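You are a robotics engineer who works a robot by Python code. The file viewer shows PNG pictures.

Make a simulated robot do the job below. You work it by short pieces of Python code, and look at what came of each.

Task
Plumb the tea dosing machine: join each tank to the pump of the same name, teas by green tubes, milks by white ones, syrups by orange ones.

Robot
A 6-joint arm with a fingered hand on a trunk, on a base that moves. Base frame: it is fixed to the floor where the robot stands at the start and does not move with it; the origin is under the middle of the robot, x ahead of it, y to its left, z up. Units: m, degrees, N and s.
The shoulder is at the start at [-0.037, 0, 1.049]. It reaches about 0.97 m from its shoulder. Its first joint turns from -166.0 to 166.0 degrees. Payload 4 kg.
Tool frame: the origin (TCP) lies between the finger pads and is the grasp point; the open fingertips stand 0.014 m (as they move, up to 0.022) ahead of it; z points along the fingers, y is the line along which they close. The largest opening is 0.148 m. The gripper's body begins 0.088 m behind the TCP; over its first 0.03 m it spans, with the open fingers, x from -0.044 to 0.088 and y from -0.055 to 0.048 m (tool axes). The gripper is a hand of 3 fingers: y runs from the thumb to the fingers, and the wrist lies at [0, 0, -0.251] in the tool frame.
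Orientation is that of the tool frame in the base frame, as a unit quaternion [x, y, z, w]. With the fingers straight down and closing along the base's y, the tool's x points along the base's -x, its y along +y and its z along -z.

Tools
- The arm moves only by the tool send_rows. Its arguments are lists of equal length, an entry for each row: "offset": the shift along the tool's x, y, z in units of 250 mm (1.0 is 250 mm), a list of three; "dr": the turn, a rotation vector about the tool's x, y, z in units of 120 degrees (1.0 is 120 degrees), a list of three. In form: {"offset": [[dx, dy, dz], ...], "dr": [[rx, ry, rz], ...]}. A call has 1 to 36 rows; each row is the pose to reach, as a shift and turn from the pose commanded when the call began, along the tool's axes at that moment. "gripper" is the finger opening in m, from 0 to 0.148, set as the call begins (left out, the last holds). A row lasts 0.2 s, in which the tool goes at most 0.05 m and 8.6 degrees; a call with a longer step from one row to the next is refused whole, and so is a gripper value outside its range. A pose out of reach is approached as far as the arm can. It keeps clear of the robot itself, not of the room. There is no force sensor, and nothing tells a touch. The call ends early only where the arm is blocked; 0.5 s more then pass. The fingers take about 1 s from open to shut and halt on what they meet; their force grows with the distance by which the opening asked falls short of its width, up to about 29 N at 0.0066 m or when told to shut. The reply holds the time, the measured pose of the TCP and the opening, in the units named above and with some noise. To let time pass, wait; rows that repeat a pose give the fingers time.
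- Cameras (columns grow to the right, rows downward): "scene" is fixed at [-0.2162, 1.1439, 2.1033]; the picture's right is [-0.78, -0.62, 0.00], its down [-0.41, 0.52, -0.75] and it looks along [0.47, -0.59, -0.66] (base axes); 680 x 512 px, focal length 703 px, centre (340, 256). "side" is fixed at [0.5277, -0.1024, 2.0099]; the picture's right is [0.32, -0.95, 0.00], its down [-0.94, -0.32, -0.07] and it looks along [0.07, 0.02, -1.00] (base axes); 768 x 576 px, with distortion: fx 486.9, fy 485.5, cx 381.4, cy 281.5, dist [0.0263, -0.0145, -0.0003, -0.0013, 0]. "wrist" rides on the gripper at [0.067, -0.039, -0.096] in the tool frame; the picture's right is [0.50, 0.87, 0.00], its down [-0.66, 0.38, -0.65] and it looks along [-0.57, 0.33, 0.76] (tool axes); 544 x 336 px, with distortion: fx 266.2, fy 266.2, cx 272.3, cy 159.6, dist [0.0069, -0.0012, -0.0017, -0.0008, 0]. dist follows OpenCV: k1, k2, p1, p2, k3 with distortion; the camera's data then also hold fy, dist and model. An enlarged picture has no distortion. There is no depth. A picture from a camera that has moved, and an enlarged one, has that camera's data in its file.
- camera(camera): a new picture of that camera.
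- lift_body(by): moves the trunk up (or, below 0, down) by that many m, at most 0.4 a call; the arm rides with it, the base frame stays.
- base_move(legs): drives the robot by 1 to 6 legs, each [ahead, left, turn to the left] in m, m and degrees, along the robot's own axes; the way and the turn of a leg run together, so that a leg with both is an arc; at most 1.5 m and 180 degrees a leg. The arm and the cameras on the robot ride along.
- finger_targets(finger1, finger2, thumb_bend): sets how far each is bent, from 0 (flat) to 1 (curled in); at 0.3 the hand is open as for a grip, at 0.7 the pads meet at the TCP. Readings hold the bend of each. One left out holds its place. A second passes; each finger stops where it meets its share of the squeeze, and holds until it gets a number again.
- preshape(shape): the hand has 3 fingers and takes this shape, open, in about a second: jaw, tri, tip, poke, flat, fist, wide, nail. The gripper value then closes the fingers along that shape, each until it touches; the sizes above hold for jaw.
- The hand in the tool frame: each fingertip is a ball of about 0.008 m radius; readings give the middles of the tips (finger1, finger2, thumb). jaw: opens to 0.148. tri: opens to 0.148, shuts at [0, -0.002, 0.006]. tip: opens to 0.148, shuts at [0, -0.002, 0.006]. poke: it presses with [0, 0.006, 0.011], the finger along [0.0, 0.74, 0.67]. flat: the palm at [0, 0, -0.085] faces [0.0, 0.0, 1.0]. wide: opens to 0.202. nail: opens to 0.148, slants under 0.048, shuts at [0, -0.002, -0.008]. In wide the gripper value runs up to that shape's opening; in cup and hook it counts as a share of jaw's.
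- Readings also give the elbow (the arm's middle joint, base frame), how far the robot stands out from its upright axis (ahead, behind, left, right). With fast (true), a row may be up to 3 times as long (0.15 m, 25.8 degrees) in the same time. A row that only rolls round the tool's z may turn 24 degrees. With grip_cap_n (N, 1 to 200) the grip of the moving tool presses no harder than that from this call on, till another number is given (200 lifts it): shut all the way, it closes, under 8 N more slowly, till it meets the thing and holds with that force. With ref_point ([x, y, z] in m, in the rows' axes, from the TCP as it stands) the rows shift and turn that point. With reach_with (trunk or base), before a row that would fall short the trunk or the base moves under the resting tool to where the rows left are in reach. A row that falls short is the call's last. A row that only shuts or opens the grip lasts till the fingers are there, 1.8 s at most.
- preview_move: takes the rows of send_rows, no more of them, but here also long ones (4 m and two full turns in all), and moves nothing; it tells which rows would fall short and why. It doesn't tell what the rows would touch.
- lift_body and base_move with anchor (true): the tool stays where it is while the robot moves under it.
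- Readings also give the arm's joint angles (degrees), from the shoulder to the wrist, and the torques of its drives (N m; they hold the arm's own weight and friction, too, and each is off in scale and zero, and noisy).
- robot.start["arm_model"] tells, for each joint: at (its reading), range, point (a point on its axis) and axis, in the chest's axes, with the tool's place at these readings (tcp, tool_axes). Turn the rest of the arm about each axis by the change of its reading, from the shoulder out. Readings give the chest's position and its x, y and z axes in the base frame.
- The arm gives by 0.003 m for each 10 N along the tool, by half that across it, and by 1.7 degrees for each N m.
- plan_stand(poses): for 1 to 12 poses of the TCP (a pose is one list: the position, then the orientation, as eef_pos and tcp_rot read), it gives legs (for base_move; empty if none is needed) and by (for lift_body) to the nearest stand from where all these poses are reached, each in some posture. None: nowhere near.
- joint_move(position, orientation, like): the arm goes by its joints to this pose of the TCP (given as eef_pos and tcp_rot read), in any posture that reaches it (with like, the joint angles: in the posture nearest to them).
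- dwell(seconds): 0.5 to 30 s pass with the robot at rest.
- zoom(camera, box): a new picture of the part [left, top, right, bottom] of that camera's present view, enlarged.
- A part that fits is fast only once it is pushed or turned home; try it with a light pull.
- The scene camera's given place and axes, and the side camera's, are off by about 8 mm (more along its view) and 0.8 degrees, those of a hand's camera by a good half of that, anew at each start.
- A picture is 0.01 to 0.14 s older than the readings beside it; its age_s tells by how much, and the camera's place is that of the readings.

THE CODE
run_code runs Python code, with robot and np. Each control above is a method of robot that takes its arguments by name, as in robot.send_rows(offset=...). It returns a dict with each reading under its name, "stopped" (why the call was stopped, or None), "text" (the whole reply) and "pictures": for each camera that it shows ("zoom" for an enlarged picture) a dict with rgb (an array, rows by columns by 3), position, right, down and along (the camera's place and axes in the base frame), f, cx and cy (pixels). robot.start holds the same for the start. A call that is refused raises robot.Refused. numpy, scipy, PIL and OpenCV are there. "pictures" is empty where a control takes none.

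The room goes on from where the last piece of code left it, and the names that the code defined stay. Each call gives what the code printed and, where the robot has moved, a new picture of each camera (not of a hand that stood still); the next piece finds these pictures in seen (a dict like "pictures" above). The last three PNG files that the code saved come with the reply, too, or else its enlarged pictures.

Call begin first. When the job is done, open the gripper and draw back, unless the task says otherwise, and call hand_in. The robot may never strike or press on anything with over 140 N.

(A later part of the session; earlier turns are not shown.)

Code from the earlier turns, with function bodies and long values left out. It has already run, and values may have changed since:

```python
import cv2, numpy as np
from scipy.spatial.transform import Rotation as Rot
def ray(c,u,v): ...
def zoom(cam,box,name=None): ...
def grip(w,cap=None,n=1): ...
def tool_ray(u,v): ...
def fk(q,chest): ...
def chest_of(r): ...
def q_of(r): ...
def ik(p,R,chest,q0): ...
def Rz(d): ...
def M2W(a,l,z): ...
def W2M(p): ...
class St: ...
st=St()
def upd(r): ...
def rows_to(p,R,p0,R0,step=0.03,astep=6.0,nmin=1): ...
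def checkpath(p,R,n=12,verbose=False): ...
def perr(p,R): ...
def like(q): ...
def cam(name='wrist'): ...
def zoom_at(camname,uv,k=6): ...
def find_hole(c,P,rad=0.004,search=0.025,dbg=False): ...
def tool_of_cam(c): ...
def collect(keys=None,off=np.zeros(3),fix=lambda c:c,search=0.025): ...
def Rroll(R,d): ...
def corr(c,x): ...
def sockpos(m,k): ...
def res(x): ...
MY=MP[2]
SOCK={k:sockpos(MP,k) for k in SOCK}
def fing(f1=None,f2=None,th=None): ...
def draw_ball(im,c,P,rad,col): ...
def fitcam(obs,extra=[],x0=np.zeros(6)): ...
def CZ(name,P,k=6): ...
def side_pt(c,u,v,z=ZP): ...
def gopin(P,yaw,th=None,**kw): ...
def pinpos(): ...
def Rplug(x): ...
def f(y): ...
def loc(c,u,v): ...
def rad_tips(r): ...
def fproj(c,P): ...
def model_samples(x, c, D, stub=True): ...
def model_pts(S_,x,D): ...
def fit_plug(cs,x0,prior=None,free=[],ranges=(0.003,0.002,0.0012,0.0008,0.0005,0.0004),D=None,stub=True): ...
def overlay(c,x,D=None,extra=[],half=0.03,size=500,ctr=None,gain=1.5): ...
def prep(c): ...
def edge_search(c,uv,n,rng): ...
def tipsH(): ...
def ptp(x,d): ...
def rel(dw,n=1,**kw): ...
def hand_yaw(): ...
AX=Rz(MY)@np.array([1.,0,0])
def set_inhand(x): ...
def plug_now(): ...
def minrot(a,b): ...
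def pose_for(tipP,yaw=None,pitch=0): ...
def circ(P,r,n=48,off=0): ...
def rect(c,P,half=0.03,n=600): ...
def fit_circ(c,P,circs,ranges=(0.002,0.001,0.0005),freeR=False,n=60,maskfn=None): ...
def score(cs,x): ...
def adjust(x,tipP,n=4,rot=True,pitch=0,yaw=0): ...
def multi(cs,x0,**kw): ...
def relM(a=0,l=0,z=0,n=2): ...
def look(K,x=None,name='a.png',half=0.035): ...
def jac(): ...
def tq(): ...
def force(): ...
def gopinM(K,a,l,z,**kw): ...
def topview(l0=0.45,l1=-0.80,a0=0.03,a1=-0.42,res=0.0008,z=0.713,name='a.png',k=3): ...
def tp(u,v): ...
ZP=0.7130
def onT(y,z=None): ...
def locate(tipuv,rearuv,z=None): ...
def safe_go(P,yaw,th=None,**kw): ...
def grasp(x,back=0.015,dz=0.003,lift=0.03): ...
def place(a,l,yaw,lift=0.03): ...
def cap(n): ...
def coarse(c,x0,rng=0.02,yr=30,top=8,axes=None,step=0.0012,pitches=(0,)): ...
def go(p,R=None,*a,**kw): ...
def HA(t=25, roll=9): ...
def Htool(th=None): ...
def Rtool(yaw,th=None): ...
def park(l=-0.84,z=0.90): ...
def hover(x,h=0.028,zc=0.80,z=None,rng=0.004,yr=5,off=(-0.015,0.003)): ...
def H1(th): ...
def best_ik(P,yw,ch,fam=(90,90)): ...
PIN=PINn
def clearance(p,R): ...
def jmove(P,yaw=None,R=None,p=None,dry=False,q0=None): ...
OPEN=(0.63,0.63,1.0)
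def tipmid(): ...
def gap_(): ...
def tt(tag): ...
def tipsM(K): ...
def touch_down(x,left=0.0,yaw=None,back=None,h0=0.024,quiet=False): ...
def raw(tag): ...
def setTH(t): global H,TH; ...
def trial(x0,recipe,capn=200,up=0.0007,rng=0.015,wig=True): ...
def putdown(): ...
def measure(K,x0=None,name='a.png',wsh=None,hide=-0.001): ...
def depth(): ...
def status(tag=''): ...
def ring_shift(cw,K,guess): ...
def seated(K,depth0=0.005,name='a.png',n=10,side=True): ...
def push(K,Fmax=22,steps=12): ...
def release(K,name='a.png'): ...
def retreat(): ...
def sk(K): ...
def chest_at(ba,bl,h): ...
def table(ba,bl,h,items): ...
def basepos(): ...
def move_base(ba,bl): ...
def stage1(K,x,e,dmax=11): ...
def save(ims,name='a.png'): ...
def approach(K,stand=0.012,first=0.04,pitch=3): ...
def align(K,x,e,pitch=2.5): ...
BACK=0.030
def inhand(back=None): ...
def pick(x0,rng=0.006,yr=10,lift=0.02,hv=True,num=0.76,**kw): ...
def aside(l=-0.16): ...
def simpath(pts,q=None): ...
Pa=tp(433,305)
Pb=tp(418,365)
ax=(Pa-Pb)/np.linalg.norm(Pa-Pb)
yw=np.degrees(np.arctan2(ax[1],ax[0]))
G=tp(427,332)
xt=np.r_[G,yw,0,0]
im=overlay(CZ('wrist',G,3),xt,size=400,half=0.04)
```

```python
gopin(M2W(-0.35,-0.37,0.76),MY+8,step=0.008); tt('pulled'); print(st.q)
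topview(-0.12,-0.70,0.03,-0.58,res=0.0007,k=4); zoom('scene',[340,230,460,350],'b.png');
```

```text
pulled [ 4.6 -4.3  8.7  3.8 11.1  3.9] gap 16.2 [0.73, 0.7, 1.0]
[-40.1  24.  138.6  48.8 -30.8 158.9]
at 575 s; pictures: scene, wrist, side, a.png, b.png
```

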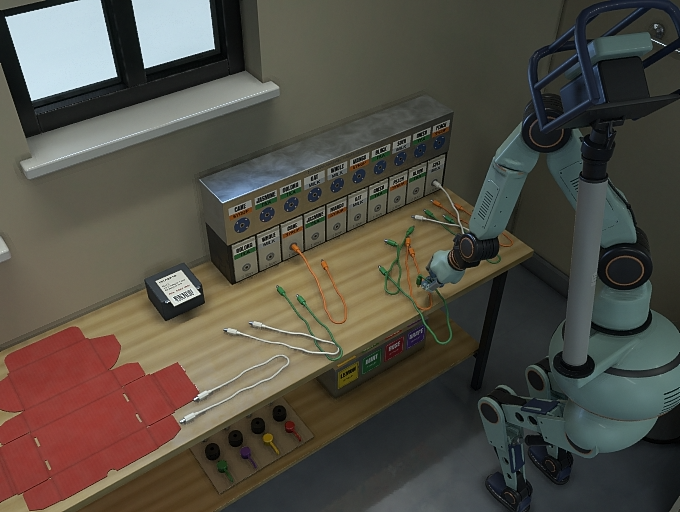

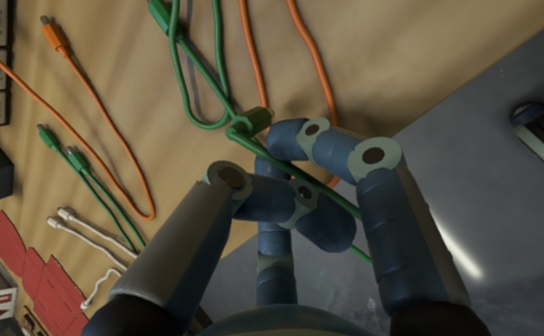

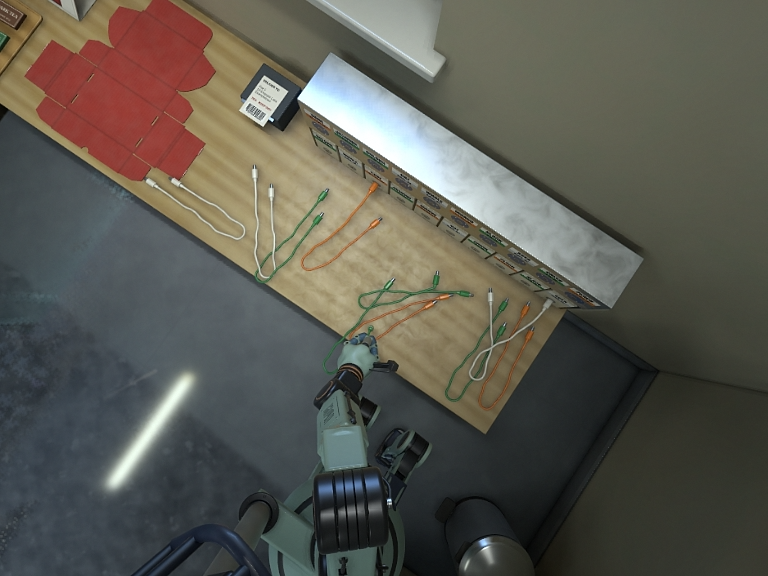

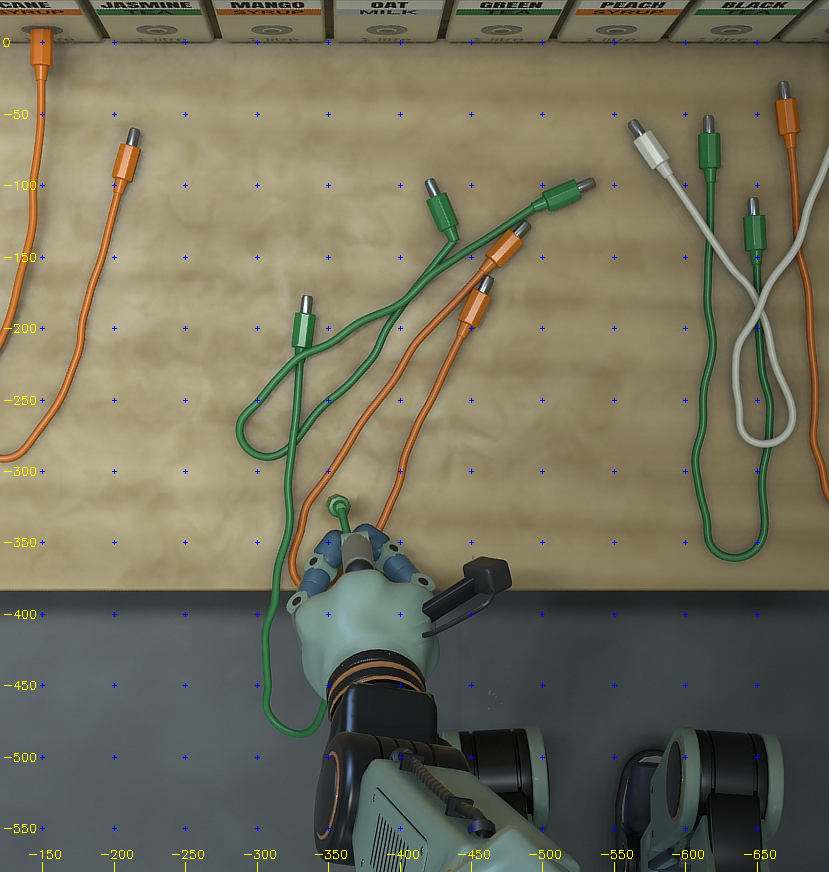

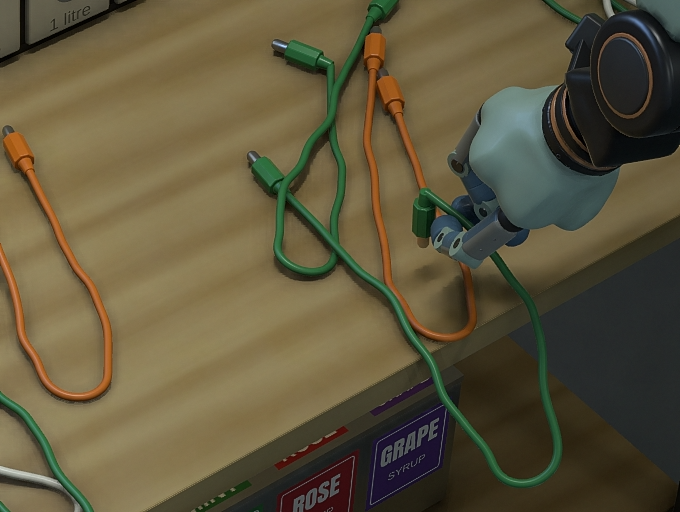

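```python
topview(-0.0,-0.8,0.03,-0.52,res=0.0007);
```

```text
at 579 s; pictures: a.png
```

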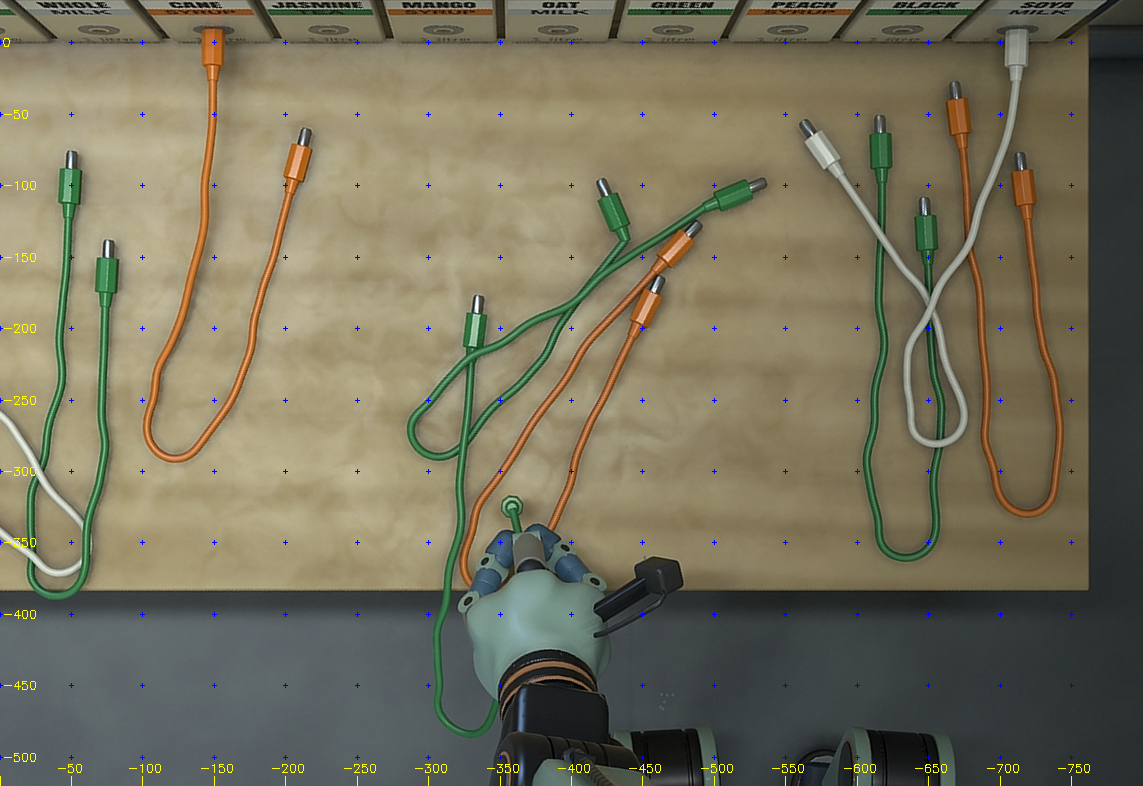

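```python
c1=CZ('side',M2W(-0.22,-0.33,0.715),6); c2=CZ('scene',M2W(-0.28,-0.33,0.715),4)
save([c1['rgb'],c2['rgb']])
```

```text
at 579 s; pictures: a.png
```

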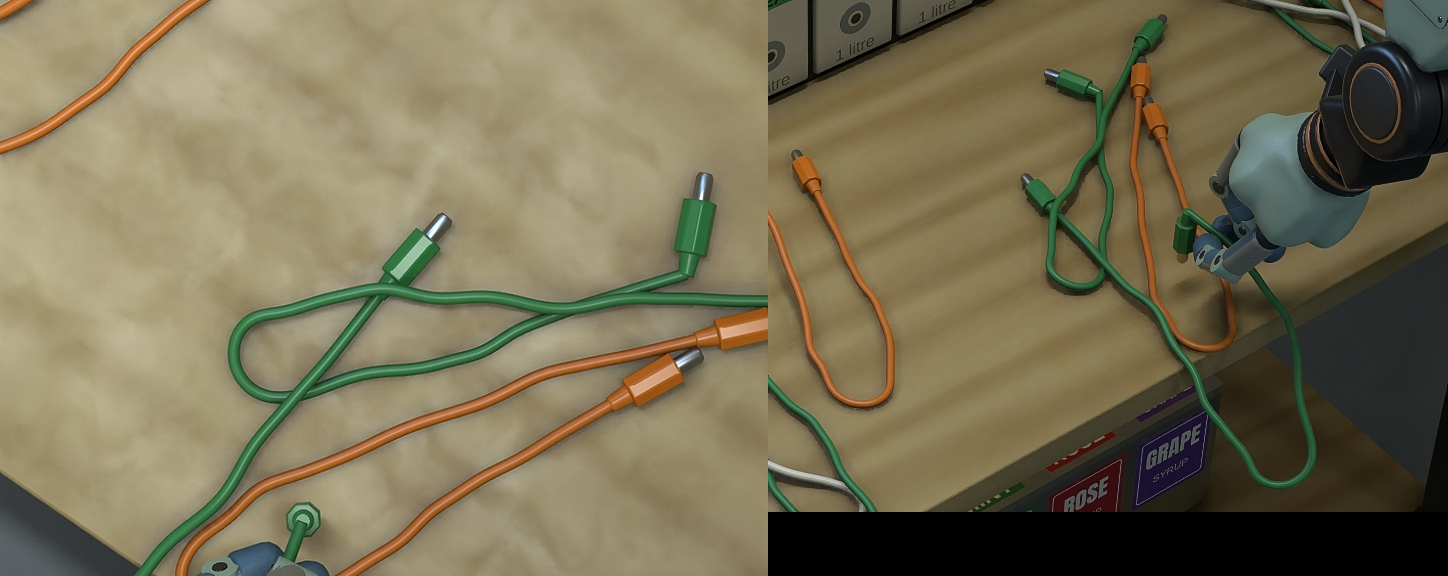

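```python
print(W2M(pinpos()),hand_yaw()-MY,st.q)
simpath([(-0.35,-0.37,0.76,8),(-0.39,-0.36,0.82,10)])
```

```text
[-0.349  -0.3704  0.7603] 7.970344333420134 [-40.1  24.  138.6  48.8 -30.8 158.9]
(-0.35, -0.37, 0.76, 8) [-40.  24. 138.  49. -30. 159.] 0.0 min|J6| 30 clear 0.336
(-0.39, -0.36, 0.82, 10) [-47.  12. 143.  66. -28. 144.] 0.0 min|J6| 28 clear 0.373
at 579 s; pictures: none, as the robot has not moved
```

```python
gopin(M2W(-0.39,-0.36,0.83),MY+8,step=0.012); upd(robot.dwell(seconds=0.6)); tt('up')
c1=CZ('side',M2W(-0.26,-0.33,0.715),4); c2=CZ('scene',M2W(-0.33,-0.33,0.735),3)
save([c1['rgb'],c2['rgb']])
```

```text
up [ 4.6 -4.3  8.7  3.8 11.1  3.9] gap 16.2 [0.73, 0.7, 1.0]
at 583 s; pictures: scene, wrist, side, a.png
```

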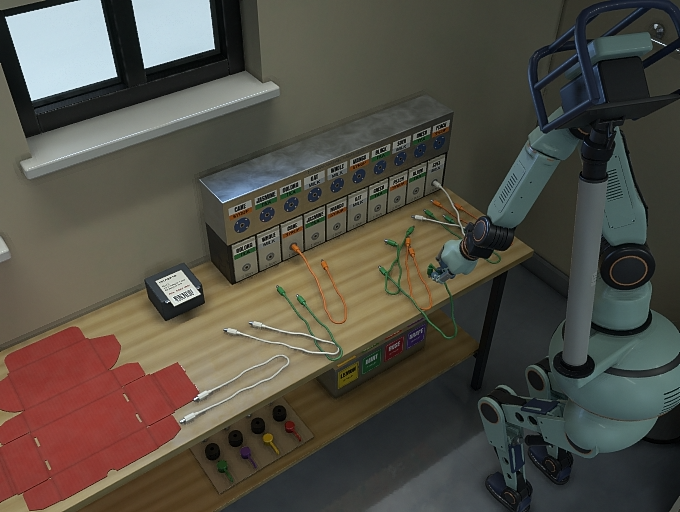

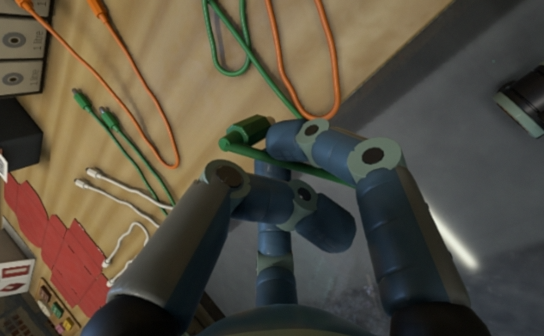

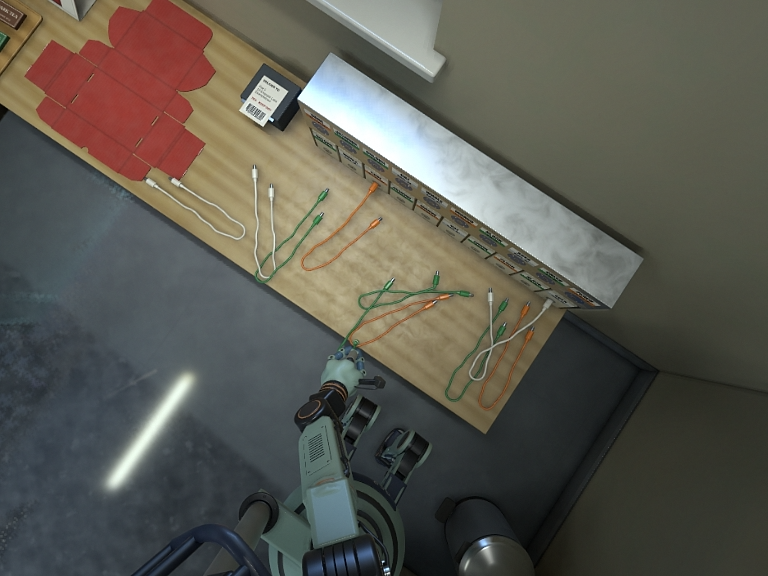

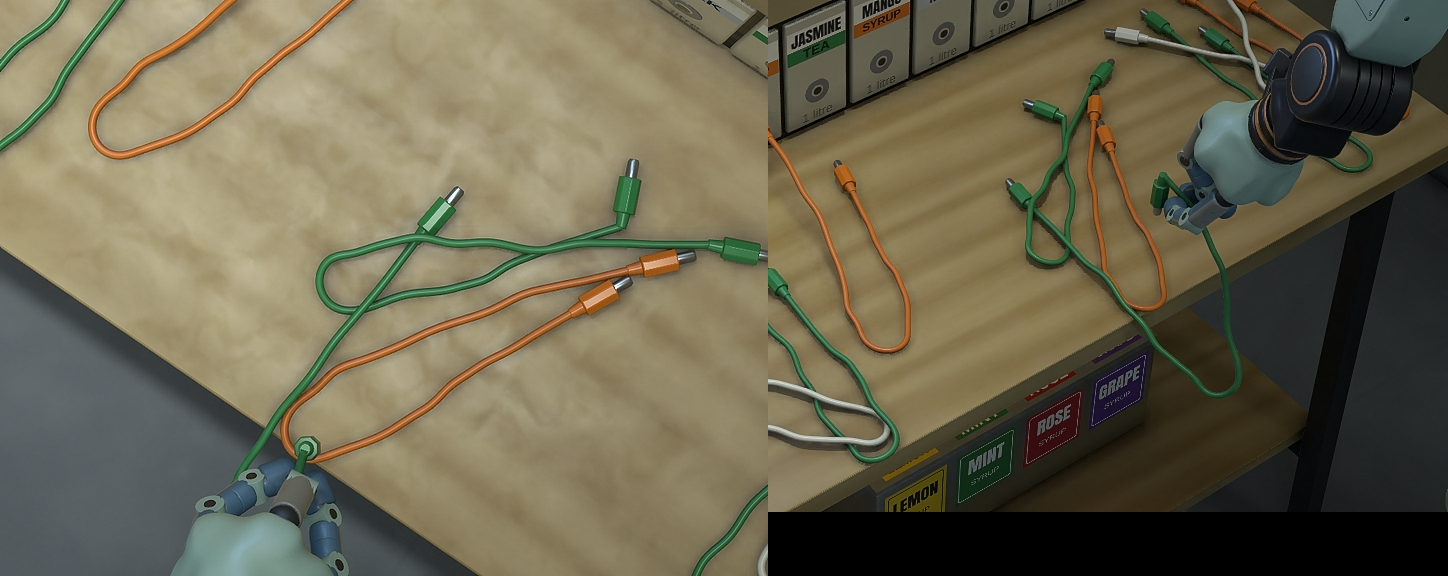

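```python
simpath([(-0.37,-0.33,0.93,8),(-0.22,-0.28,0.90,4),(-0.12,-0.275,0.80,0)])
gopin(M2W(-0.37,-0.33,0.93),MY+8,step=0.015)
gopin(M2W(-0.22,-0.28,0.90),MY+4,step=0.015)
gopin(M2W(-0.12,-0.275,0.80),MY+0,step=0.015); upd(robot.dwell(seconds=0.6)); tt('up')
c1=CZ('side',M2W(-0.22,-0.30,0.715),3); c2=CZ('scene',M2W(-0.22,-0.30,0.735),3)
save([c1['rgb'],c2['rgb']])
```

```text
(-0.37, -0.33, 0.93, 8) [-51.  -0. 132. 113. -32.  97.] 0.0 min|J6| 27 clear 0.356
(-0.22, -0.28, 0.9, 4) [-41.  20. 105. 123. -30.  82.] 0.0 min|J6| 30 clear 0.209
(-0.12, -0.275, 0.8, 0) [-35.  40.  87. 122. -28.  81.] 0.0 min|J6| 28 clear 0.109
up [ 4.6 -4.3  8.7  2.9 10.6  5.6] gap 15.3 [0.73, 0.7, 1.0]
at 593 s; pictures: scene, wrist, side, a.png
```

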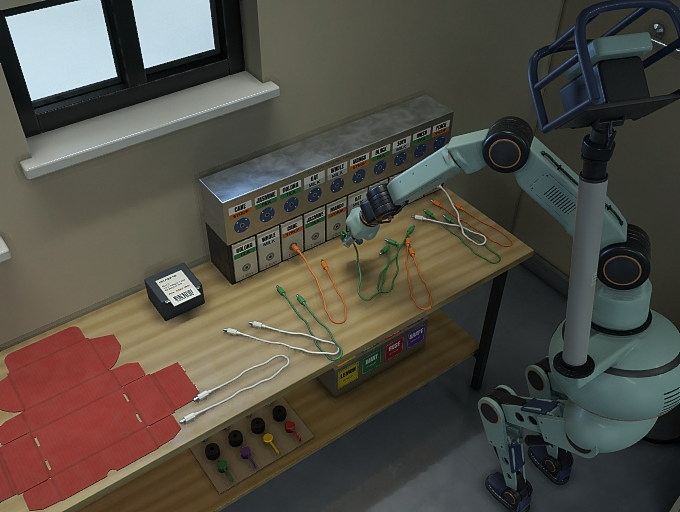

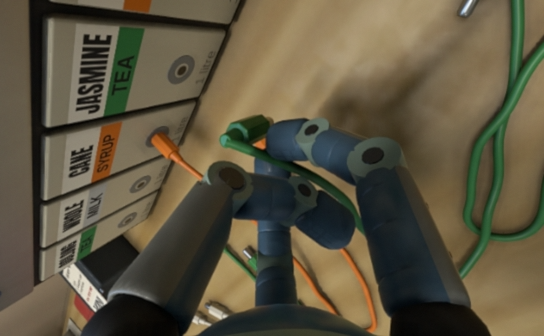

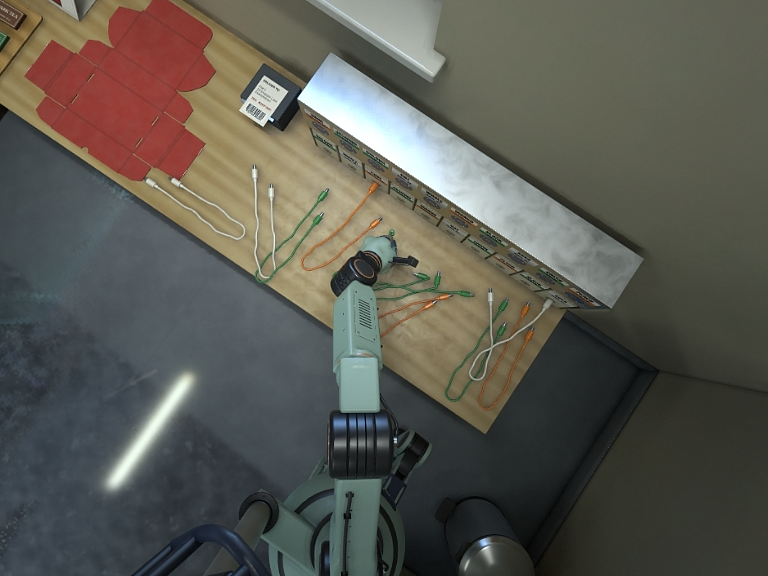

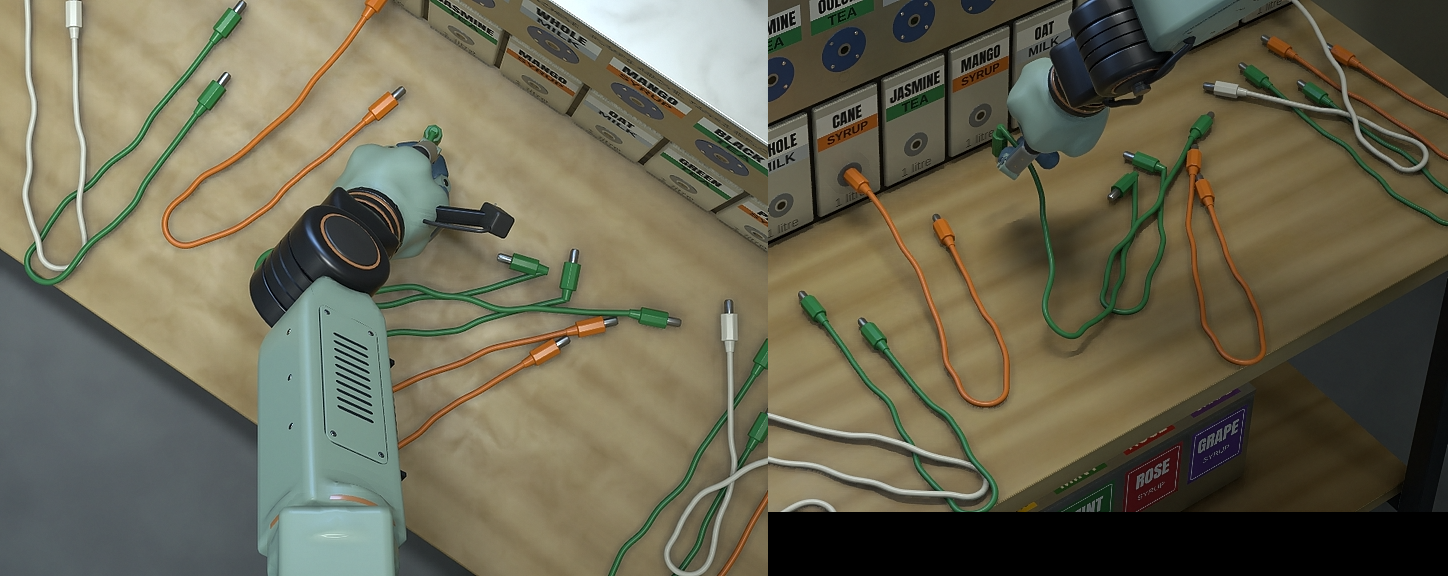

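```python
for a_,z_ in [(-0.085,0.75),(-0.087,0.735),(-0.10,0.724),(-0.125,0.717)]:
    gopin(M2W(a_,-0.275,z_),MY,step=0.008)
upd(robot.dwell(seconds=0.5)); tt('down')
c1=CZ('side',M2W(-0.11,-0.275,0.715),6); c2=CZ('wrist',M2W(-0.10,-0.275,0.72),2.2)
save([c1['rgb'],c2['rgb']])
```

```text
down [ 4.6 -4.3  8.7  2.9 10.6  5.6] gap 15.3 [0.73, 0.7, 1.0]
at 602 s; pictures: scene, wrist, side, a.png
```

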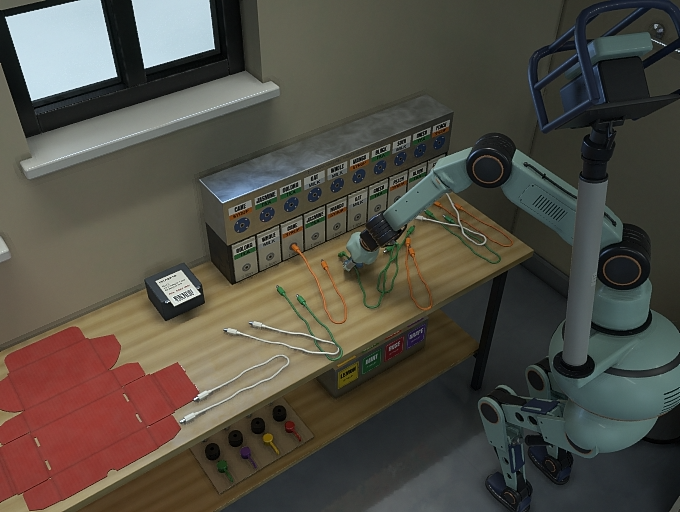

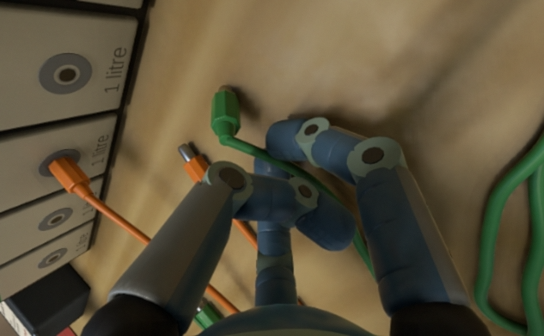

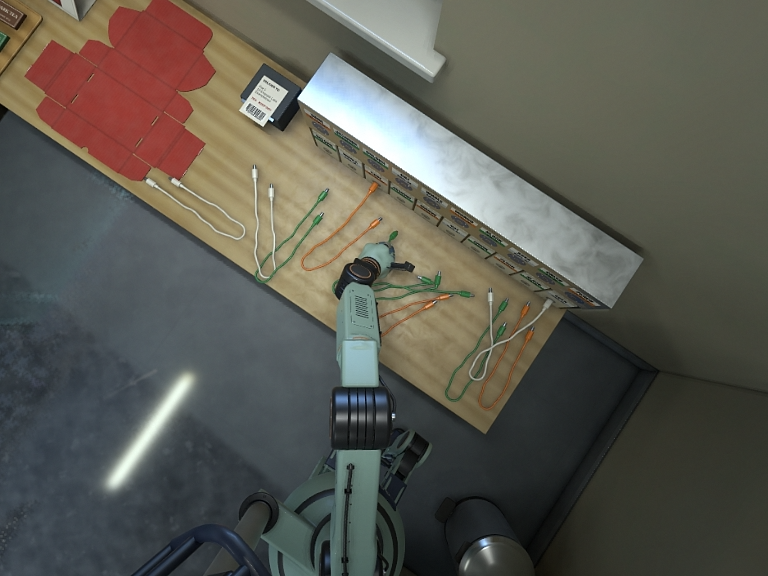

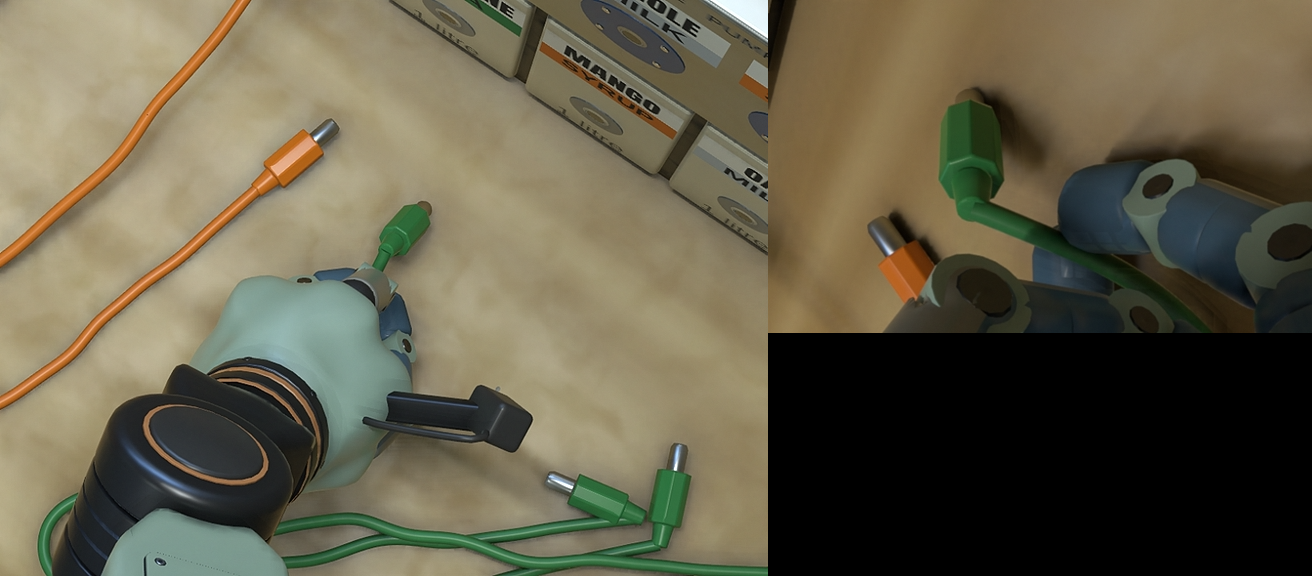

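```python
gopin(M2W(-0.132,-0.275,0.716),MY,step=0.008)
fing(0.66,0.66,1.0); fing(*OPEN); rel([0,0,0.028],3); upd(robot.dwell(seconds=0.6))
c1=CZ('side',M2W(-0.11,-0.275,0.715),6); c2=CZ('wrist',M2W(-0.10,-0.275,0.72),2.2)
save([c1['rgb'],c2['rgb']])
```

```text
at 607 s; pictures: scene, wrist, side, a.png
```

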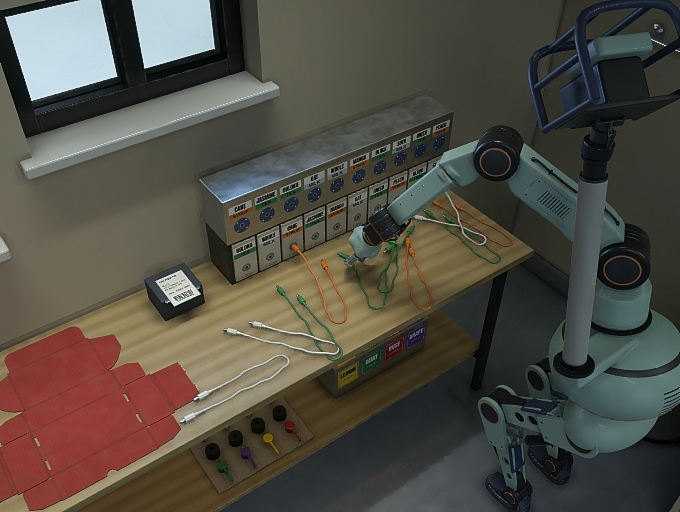

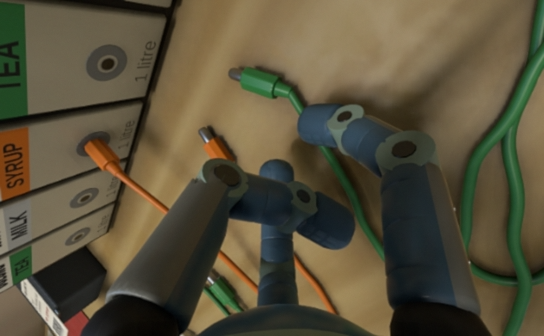

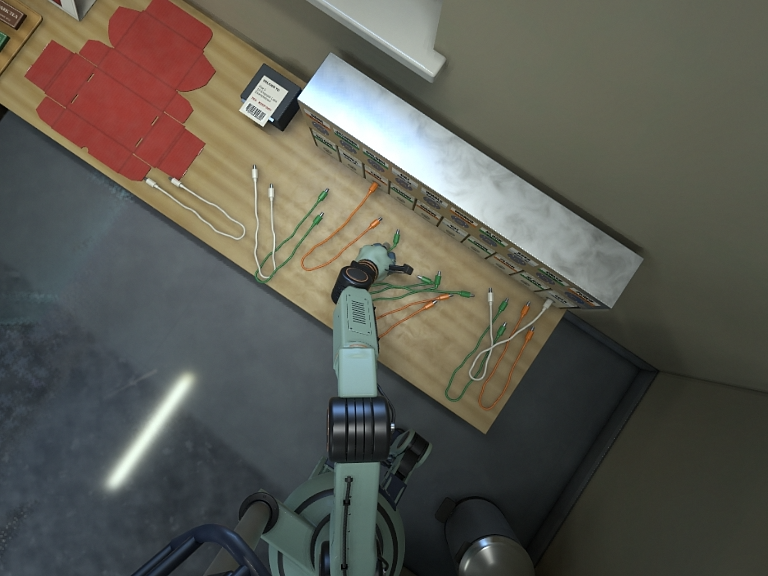

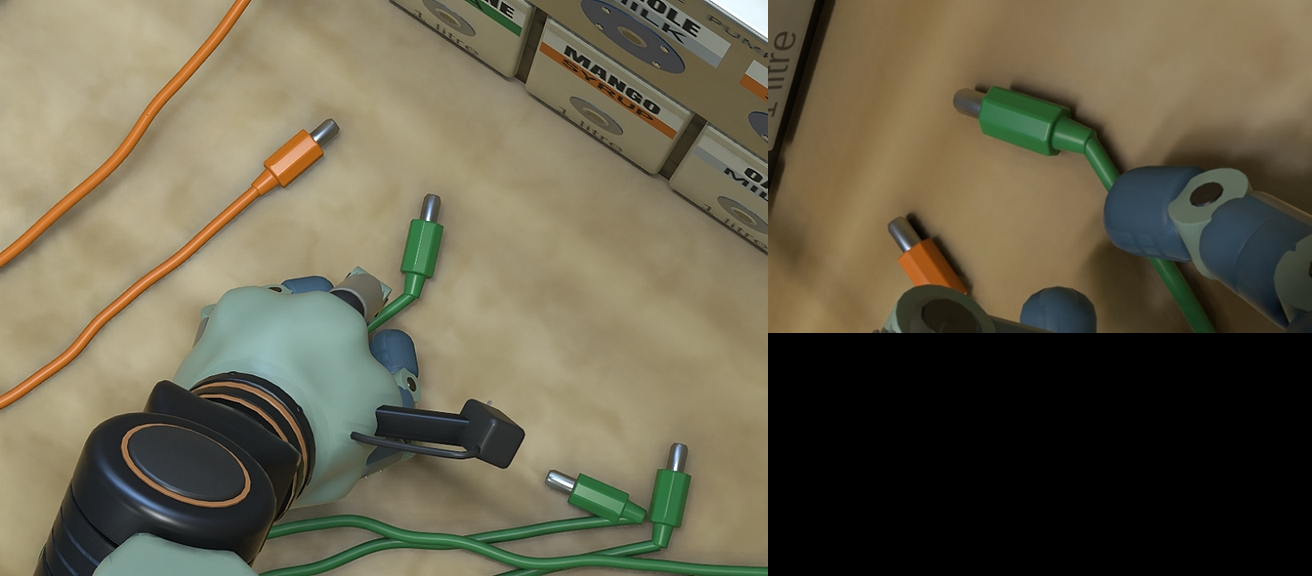

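```python
def px2w(c,u,v,z=None):
    o,d=ray(c,u,v); z=ZP if z is None else z; return o+d*(z-o[2])/d[2]
def loc2(c,tipuv,rearuv,z=None):
    tip=px2w(c,*tipuv,z); rear=px2w(c,*rearuv,z); ax=(tip-rear)/np.linalg.norm(tip-rear)
    x0=np.r_[tip-0.013*ax,np.degrees(np.arctan2(ax[1],ax[0])),0,0]; cs=CZ('side',x0[:3])
    x,q_=multi([cs],x0,prior=lambda y:onT(y,z),n=6,sig=(.001,.001,0,3,0,8)); print('side',W2M(x[:3]),(x[3:]-[MY,0,0]).round(1),q_); st.ims=[overlay(cs,x,size=400,half=0.05,gain=1.1)]
    return x
x=loc2(c1,(432,194),(414,292)); print(BACK)
x=hover(x,rng=0.005,yr=10,off=(-0.010,0)); save(st.ims)
```

```text
side [-0.0742 -0.2744  0.713 ] [21.7 -1.   8. ] [(69, 0.83, 0.8)]
0.03
wrist [-0.0759 -0.2743  0.713 ] [21.6 -1.  13.3] [(67, 0.87, 0.74)] d [-1.5  0.7 -0.1] q [-27.8  42.9  90.9 114.1  -8.1  67.6]
at 609 s; pictures: scene, wrist, side, a.png
```

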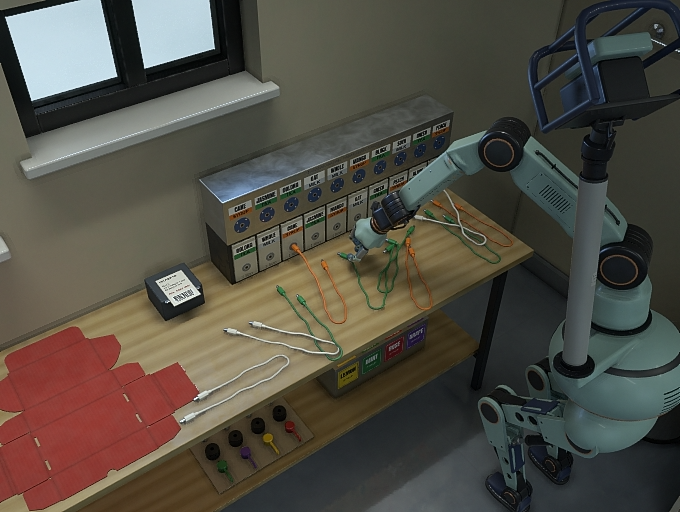

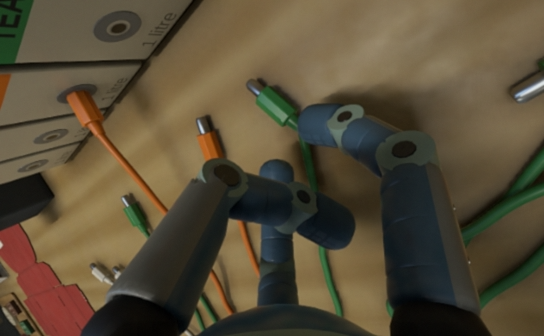

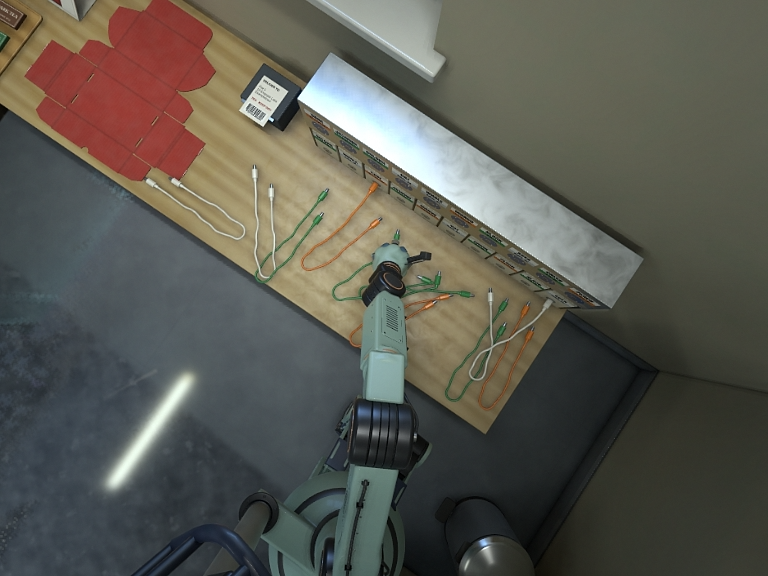

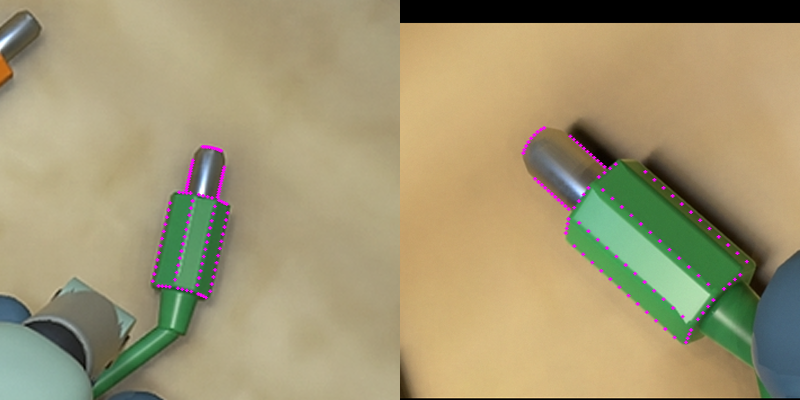

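```python
x=pick(x,hv=False,yaw=MY+18,lift=0.025)
```

```text
down 5 [ 0.8 -0.1  3.3] [ -1.  -17.9  -0.4  -1.   16.8  -0.8] [-0.   0.1 -6.3]
shut [  2.4 -11.1   4.    2.6   7.1   4.2] gap 18.2 [0.69, 0.71, 1.0]
lifted [  3.7 -11.    3.3   2.6   7.1   4.2] gap 18.2 [0.69, 0.71, 1.0]
in hand: yaw -1.3 pitch -3.7 roll -22.1 tips in plug [-30.7  -0.7   0.3] gap 18.2 [(63, 1.0, 0.8)]
at 619 s; pictures: scene, wrist, side, a.png
```

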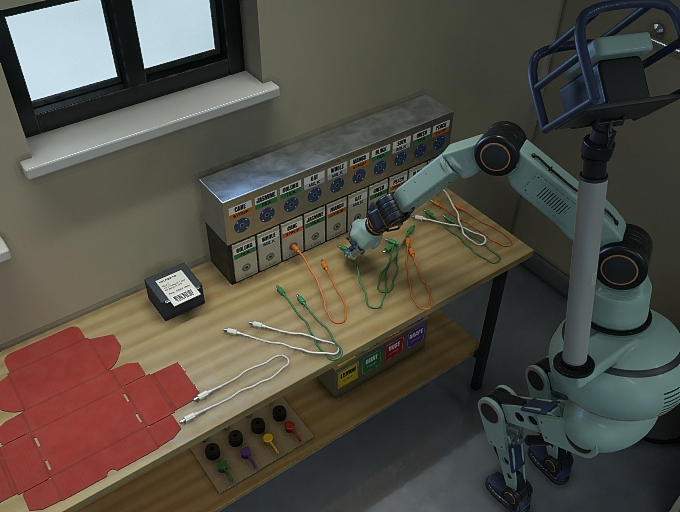

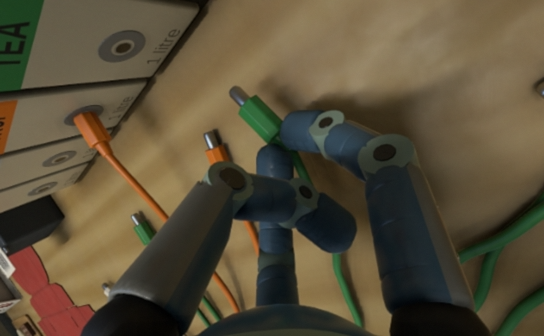

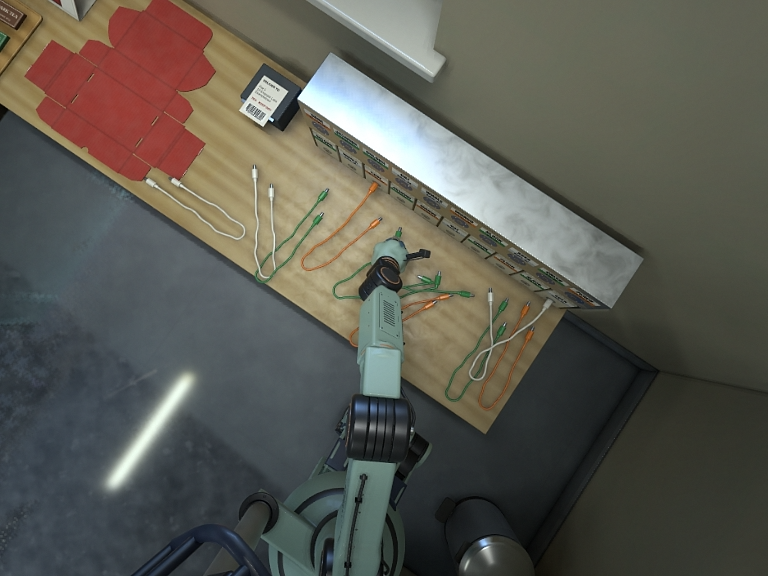

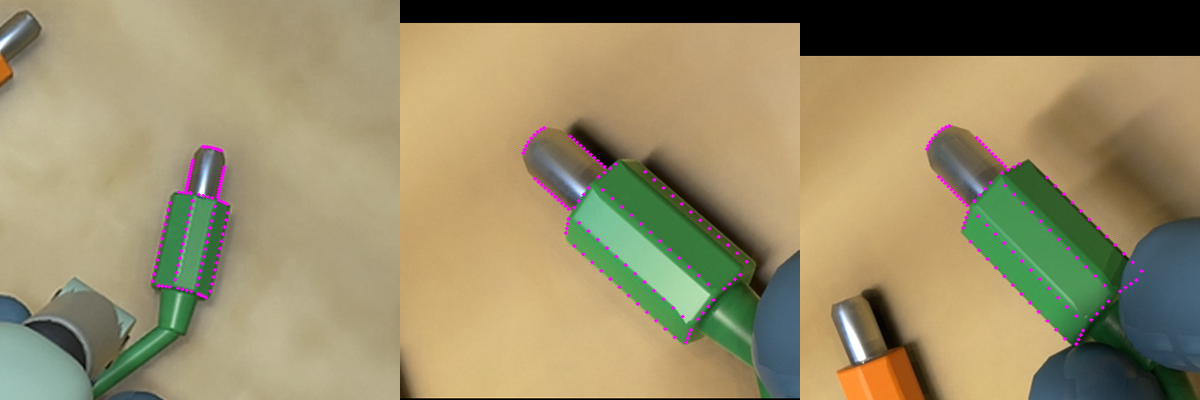

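```python
def align(K,x,e,pitch=2.5,tol=0.0012):
    for i in range(3):
        if st.qm[0][2]<0.42 or gap_()<15: print('POOR FIT'); st.ok=False; return x,e
        big=abs(x[3]-MY)>6 or abs(x[4])>6
        adjust(x,SOCK[K]-(0.009 if big else 0.0055)*AX,rot=(abs(x[3]-MY)>2 or not(-3.5<x[4]<4.5)),pitch=np.clip(x[4],-2,pitch)); x,e=measure(K)
        if np.hypot(e[1],e[2])<tol and abs(x[3]-MY)<3 and -4.5<x[4]<5 and st.qm[0][2]>0.42: st.ok=True; return x,e
    st.ok=False; return x,e
K=('T',3)
gopin(M2W(-0.10,-0.26,0.757),MY+4,step=0.012)
x,e=approach(K,pitch=-1)
```

```text
at socket [  3.7 -11.    3.3   2.6   7.1   4.2] gap 18.2 [0.69, 0.71, 1.0]
[-34.7  54.   66.9 124.5 -29.2  75.9]
tip-socket mm [-10.77  -0.65  -2.37] yaw -1.1 pitch -0.8 roll -22.8 [(63, 0.98, 0.69), (45, 0.91, 0.76)] hole True 0.91 wsh [ 0.4 -0.4  0.1] wrist only [-11.5  -1.5  -1. ] [-0.9 -1.5] 0.77
at 623 s; pictures: scene, wrist, side, a.png
```

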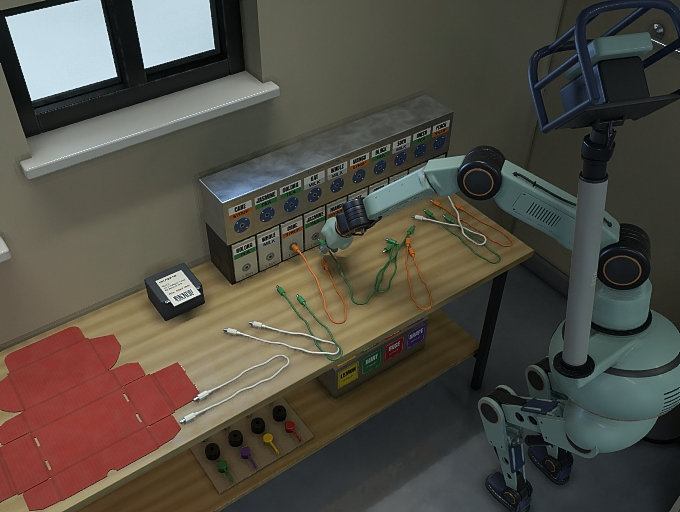

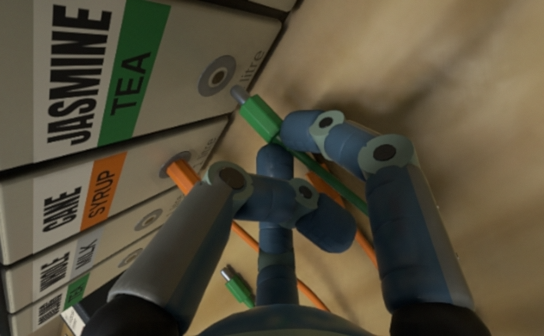

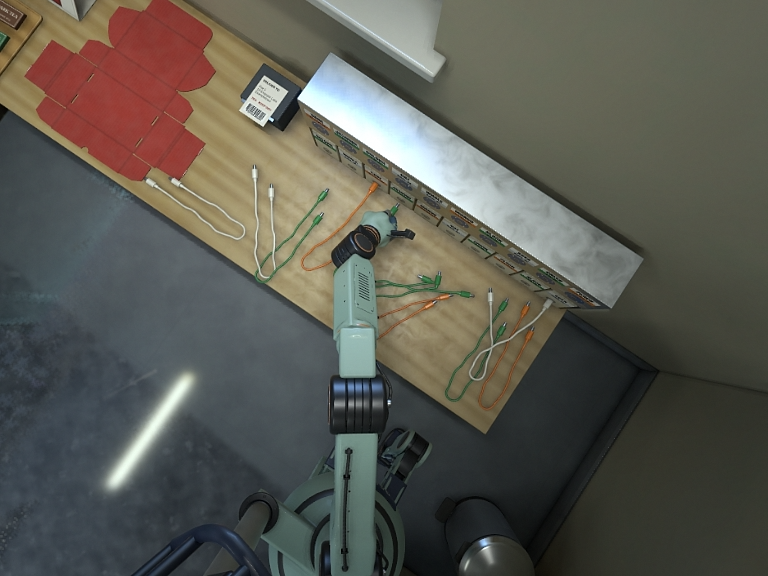

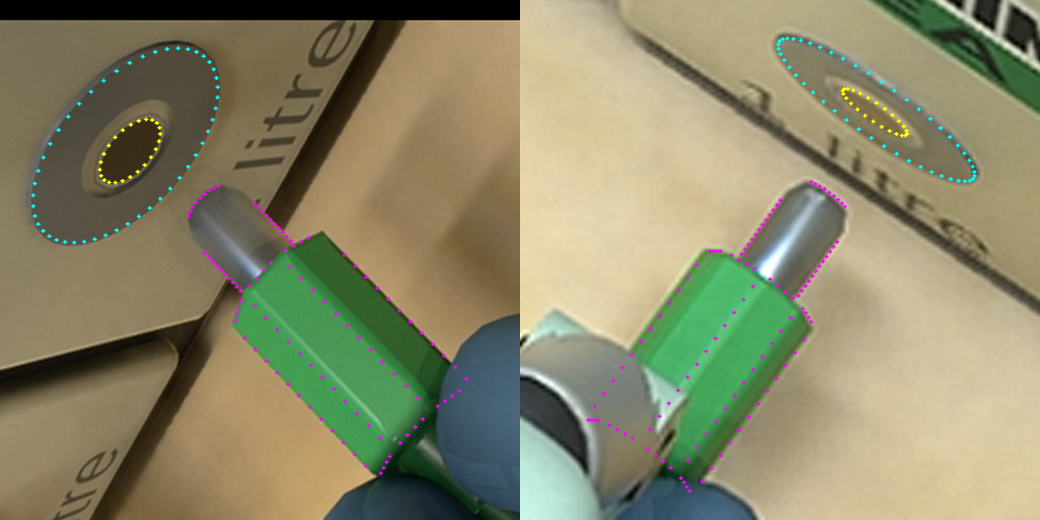

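```python
def insert(K,x,e,Fmax=20):
    xx=x.copy(); xx[:3]-=st.wsh; set_inhand(xx); st.t0=tq(); log=[]
    relM(max(0,-e[0]*1000-2.0),-e[1]*1000,-e[2]*1000); why='steps'
    for i in range(14):
        F=force(); d=depth(); k=1 if d>4 else 0; t=tipsM(K)
        relM(2.5,k*np.clip(-F[1]*0.15,-.7,.7),k*np.clip(-(t[2]+t[5])/2*0.3,-.5,.5),n=2); t=tipsM(K); F=force(); d=depth()
        log.append('d%.1f a%.1f l%.1f z%.1f g%.1f F%s'%(d,(t[0]+t[3])/2,(t[1]+t[4])/2,(t[2]+t[5])/2,gap_(),F))
        if F[0]>Fmax: why='force'; break
        if F[0]>9 and (t[0]+t[3])/2<-40.5: why='early force'; break
        if gap_()>23 or gap_()<14: why='gap'; break
        if max(t[0],t[3])>-25.5: why='tips'; break
    print('\n'.join(log)); print(why); st.why=why
x,e=align(K,x,e); print(st.ok)
if st.ok:
    insert(K,x,e); xs,gap=seated(K)
```

```text
tip-socket mm [-5.59  0.32  0.13] yaw -0.4 pitch -1.9 roll -21.9 [(63, 0.84, 0.65), (42, 0.9, 0.75)] hole True 0.98 wsh [ 0.5 -0.9 -0.2] wrist only [-5.7 -0.3  1. ] [-1.2 -1. ] 0.75
True
d1.6 a-43.1 l-0.5 z2.8 g18.2 F[0.5 0.2 0. ]
d2.7 a-42.4 l1.6 z1.5 g17.9 F[ 0.3 -0.2  0.7]
d5.4 a-39.8 l0.2 z4.2 g17.9 F[ 2.3 -0.3  1. ]
d7.8 a-37.5 l0.7 z2.4 g18.8 F[ 2.7 -0.2  0.6]
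d9.8 a-35.5 l0.1 z1.6 g18.8 F[ 5.3 -0.3  0.2]
d9.8 a-36.9 l0.3 z0.0 g17.7 F[ 7.3 -0.2  0.3]
d12.8 a-34.7 l0.5 z-0.2 g18.3 F[10.6 -0.6 -0.8]
d13.2 a-35.8 l1.3 z-0.9 g17.0 F[13.9  0.1 -1.3]
d14.5 a-35.0 l1.1 z-0.8 g18.3 F[16.1 -0.3 -2.1]
d16.0 a-34.8 l1.0 z0.3 g17.1 F[19.4 -0.  -2.6]
d17.2 a-34.2 l1.6 z-1.4 g18.2 F[22.7 -0.3 -3.8]
force
('T', 3) gap mm 5.6 yaw -3.3 pitch 5.5 roll -9.0 [(34, 0.97), (28, 0.61)] ring 0.85 [1.4 0.5 1. ]
at 634 s; pictures: scene, wrist, side, a.png
```

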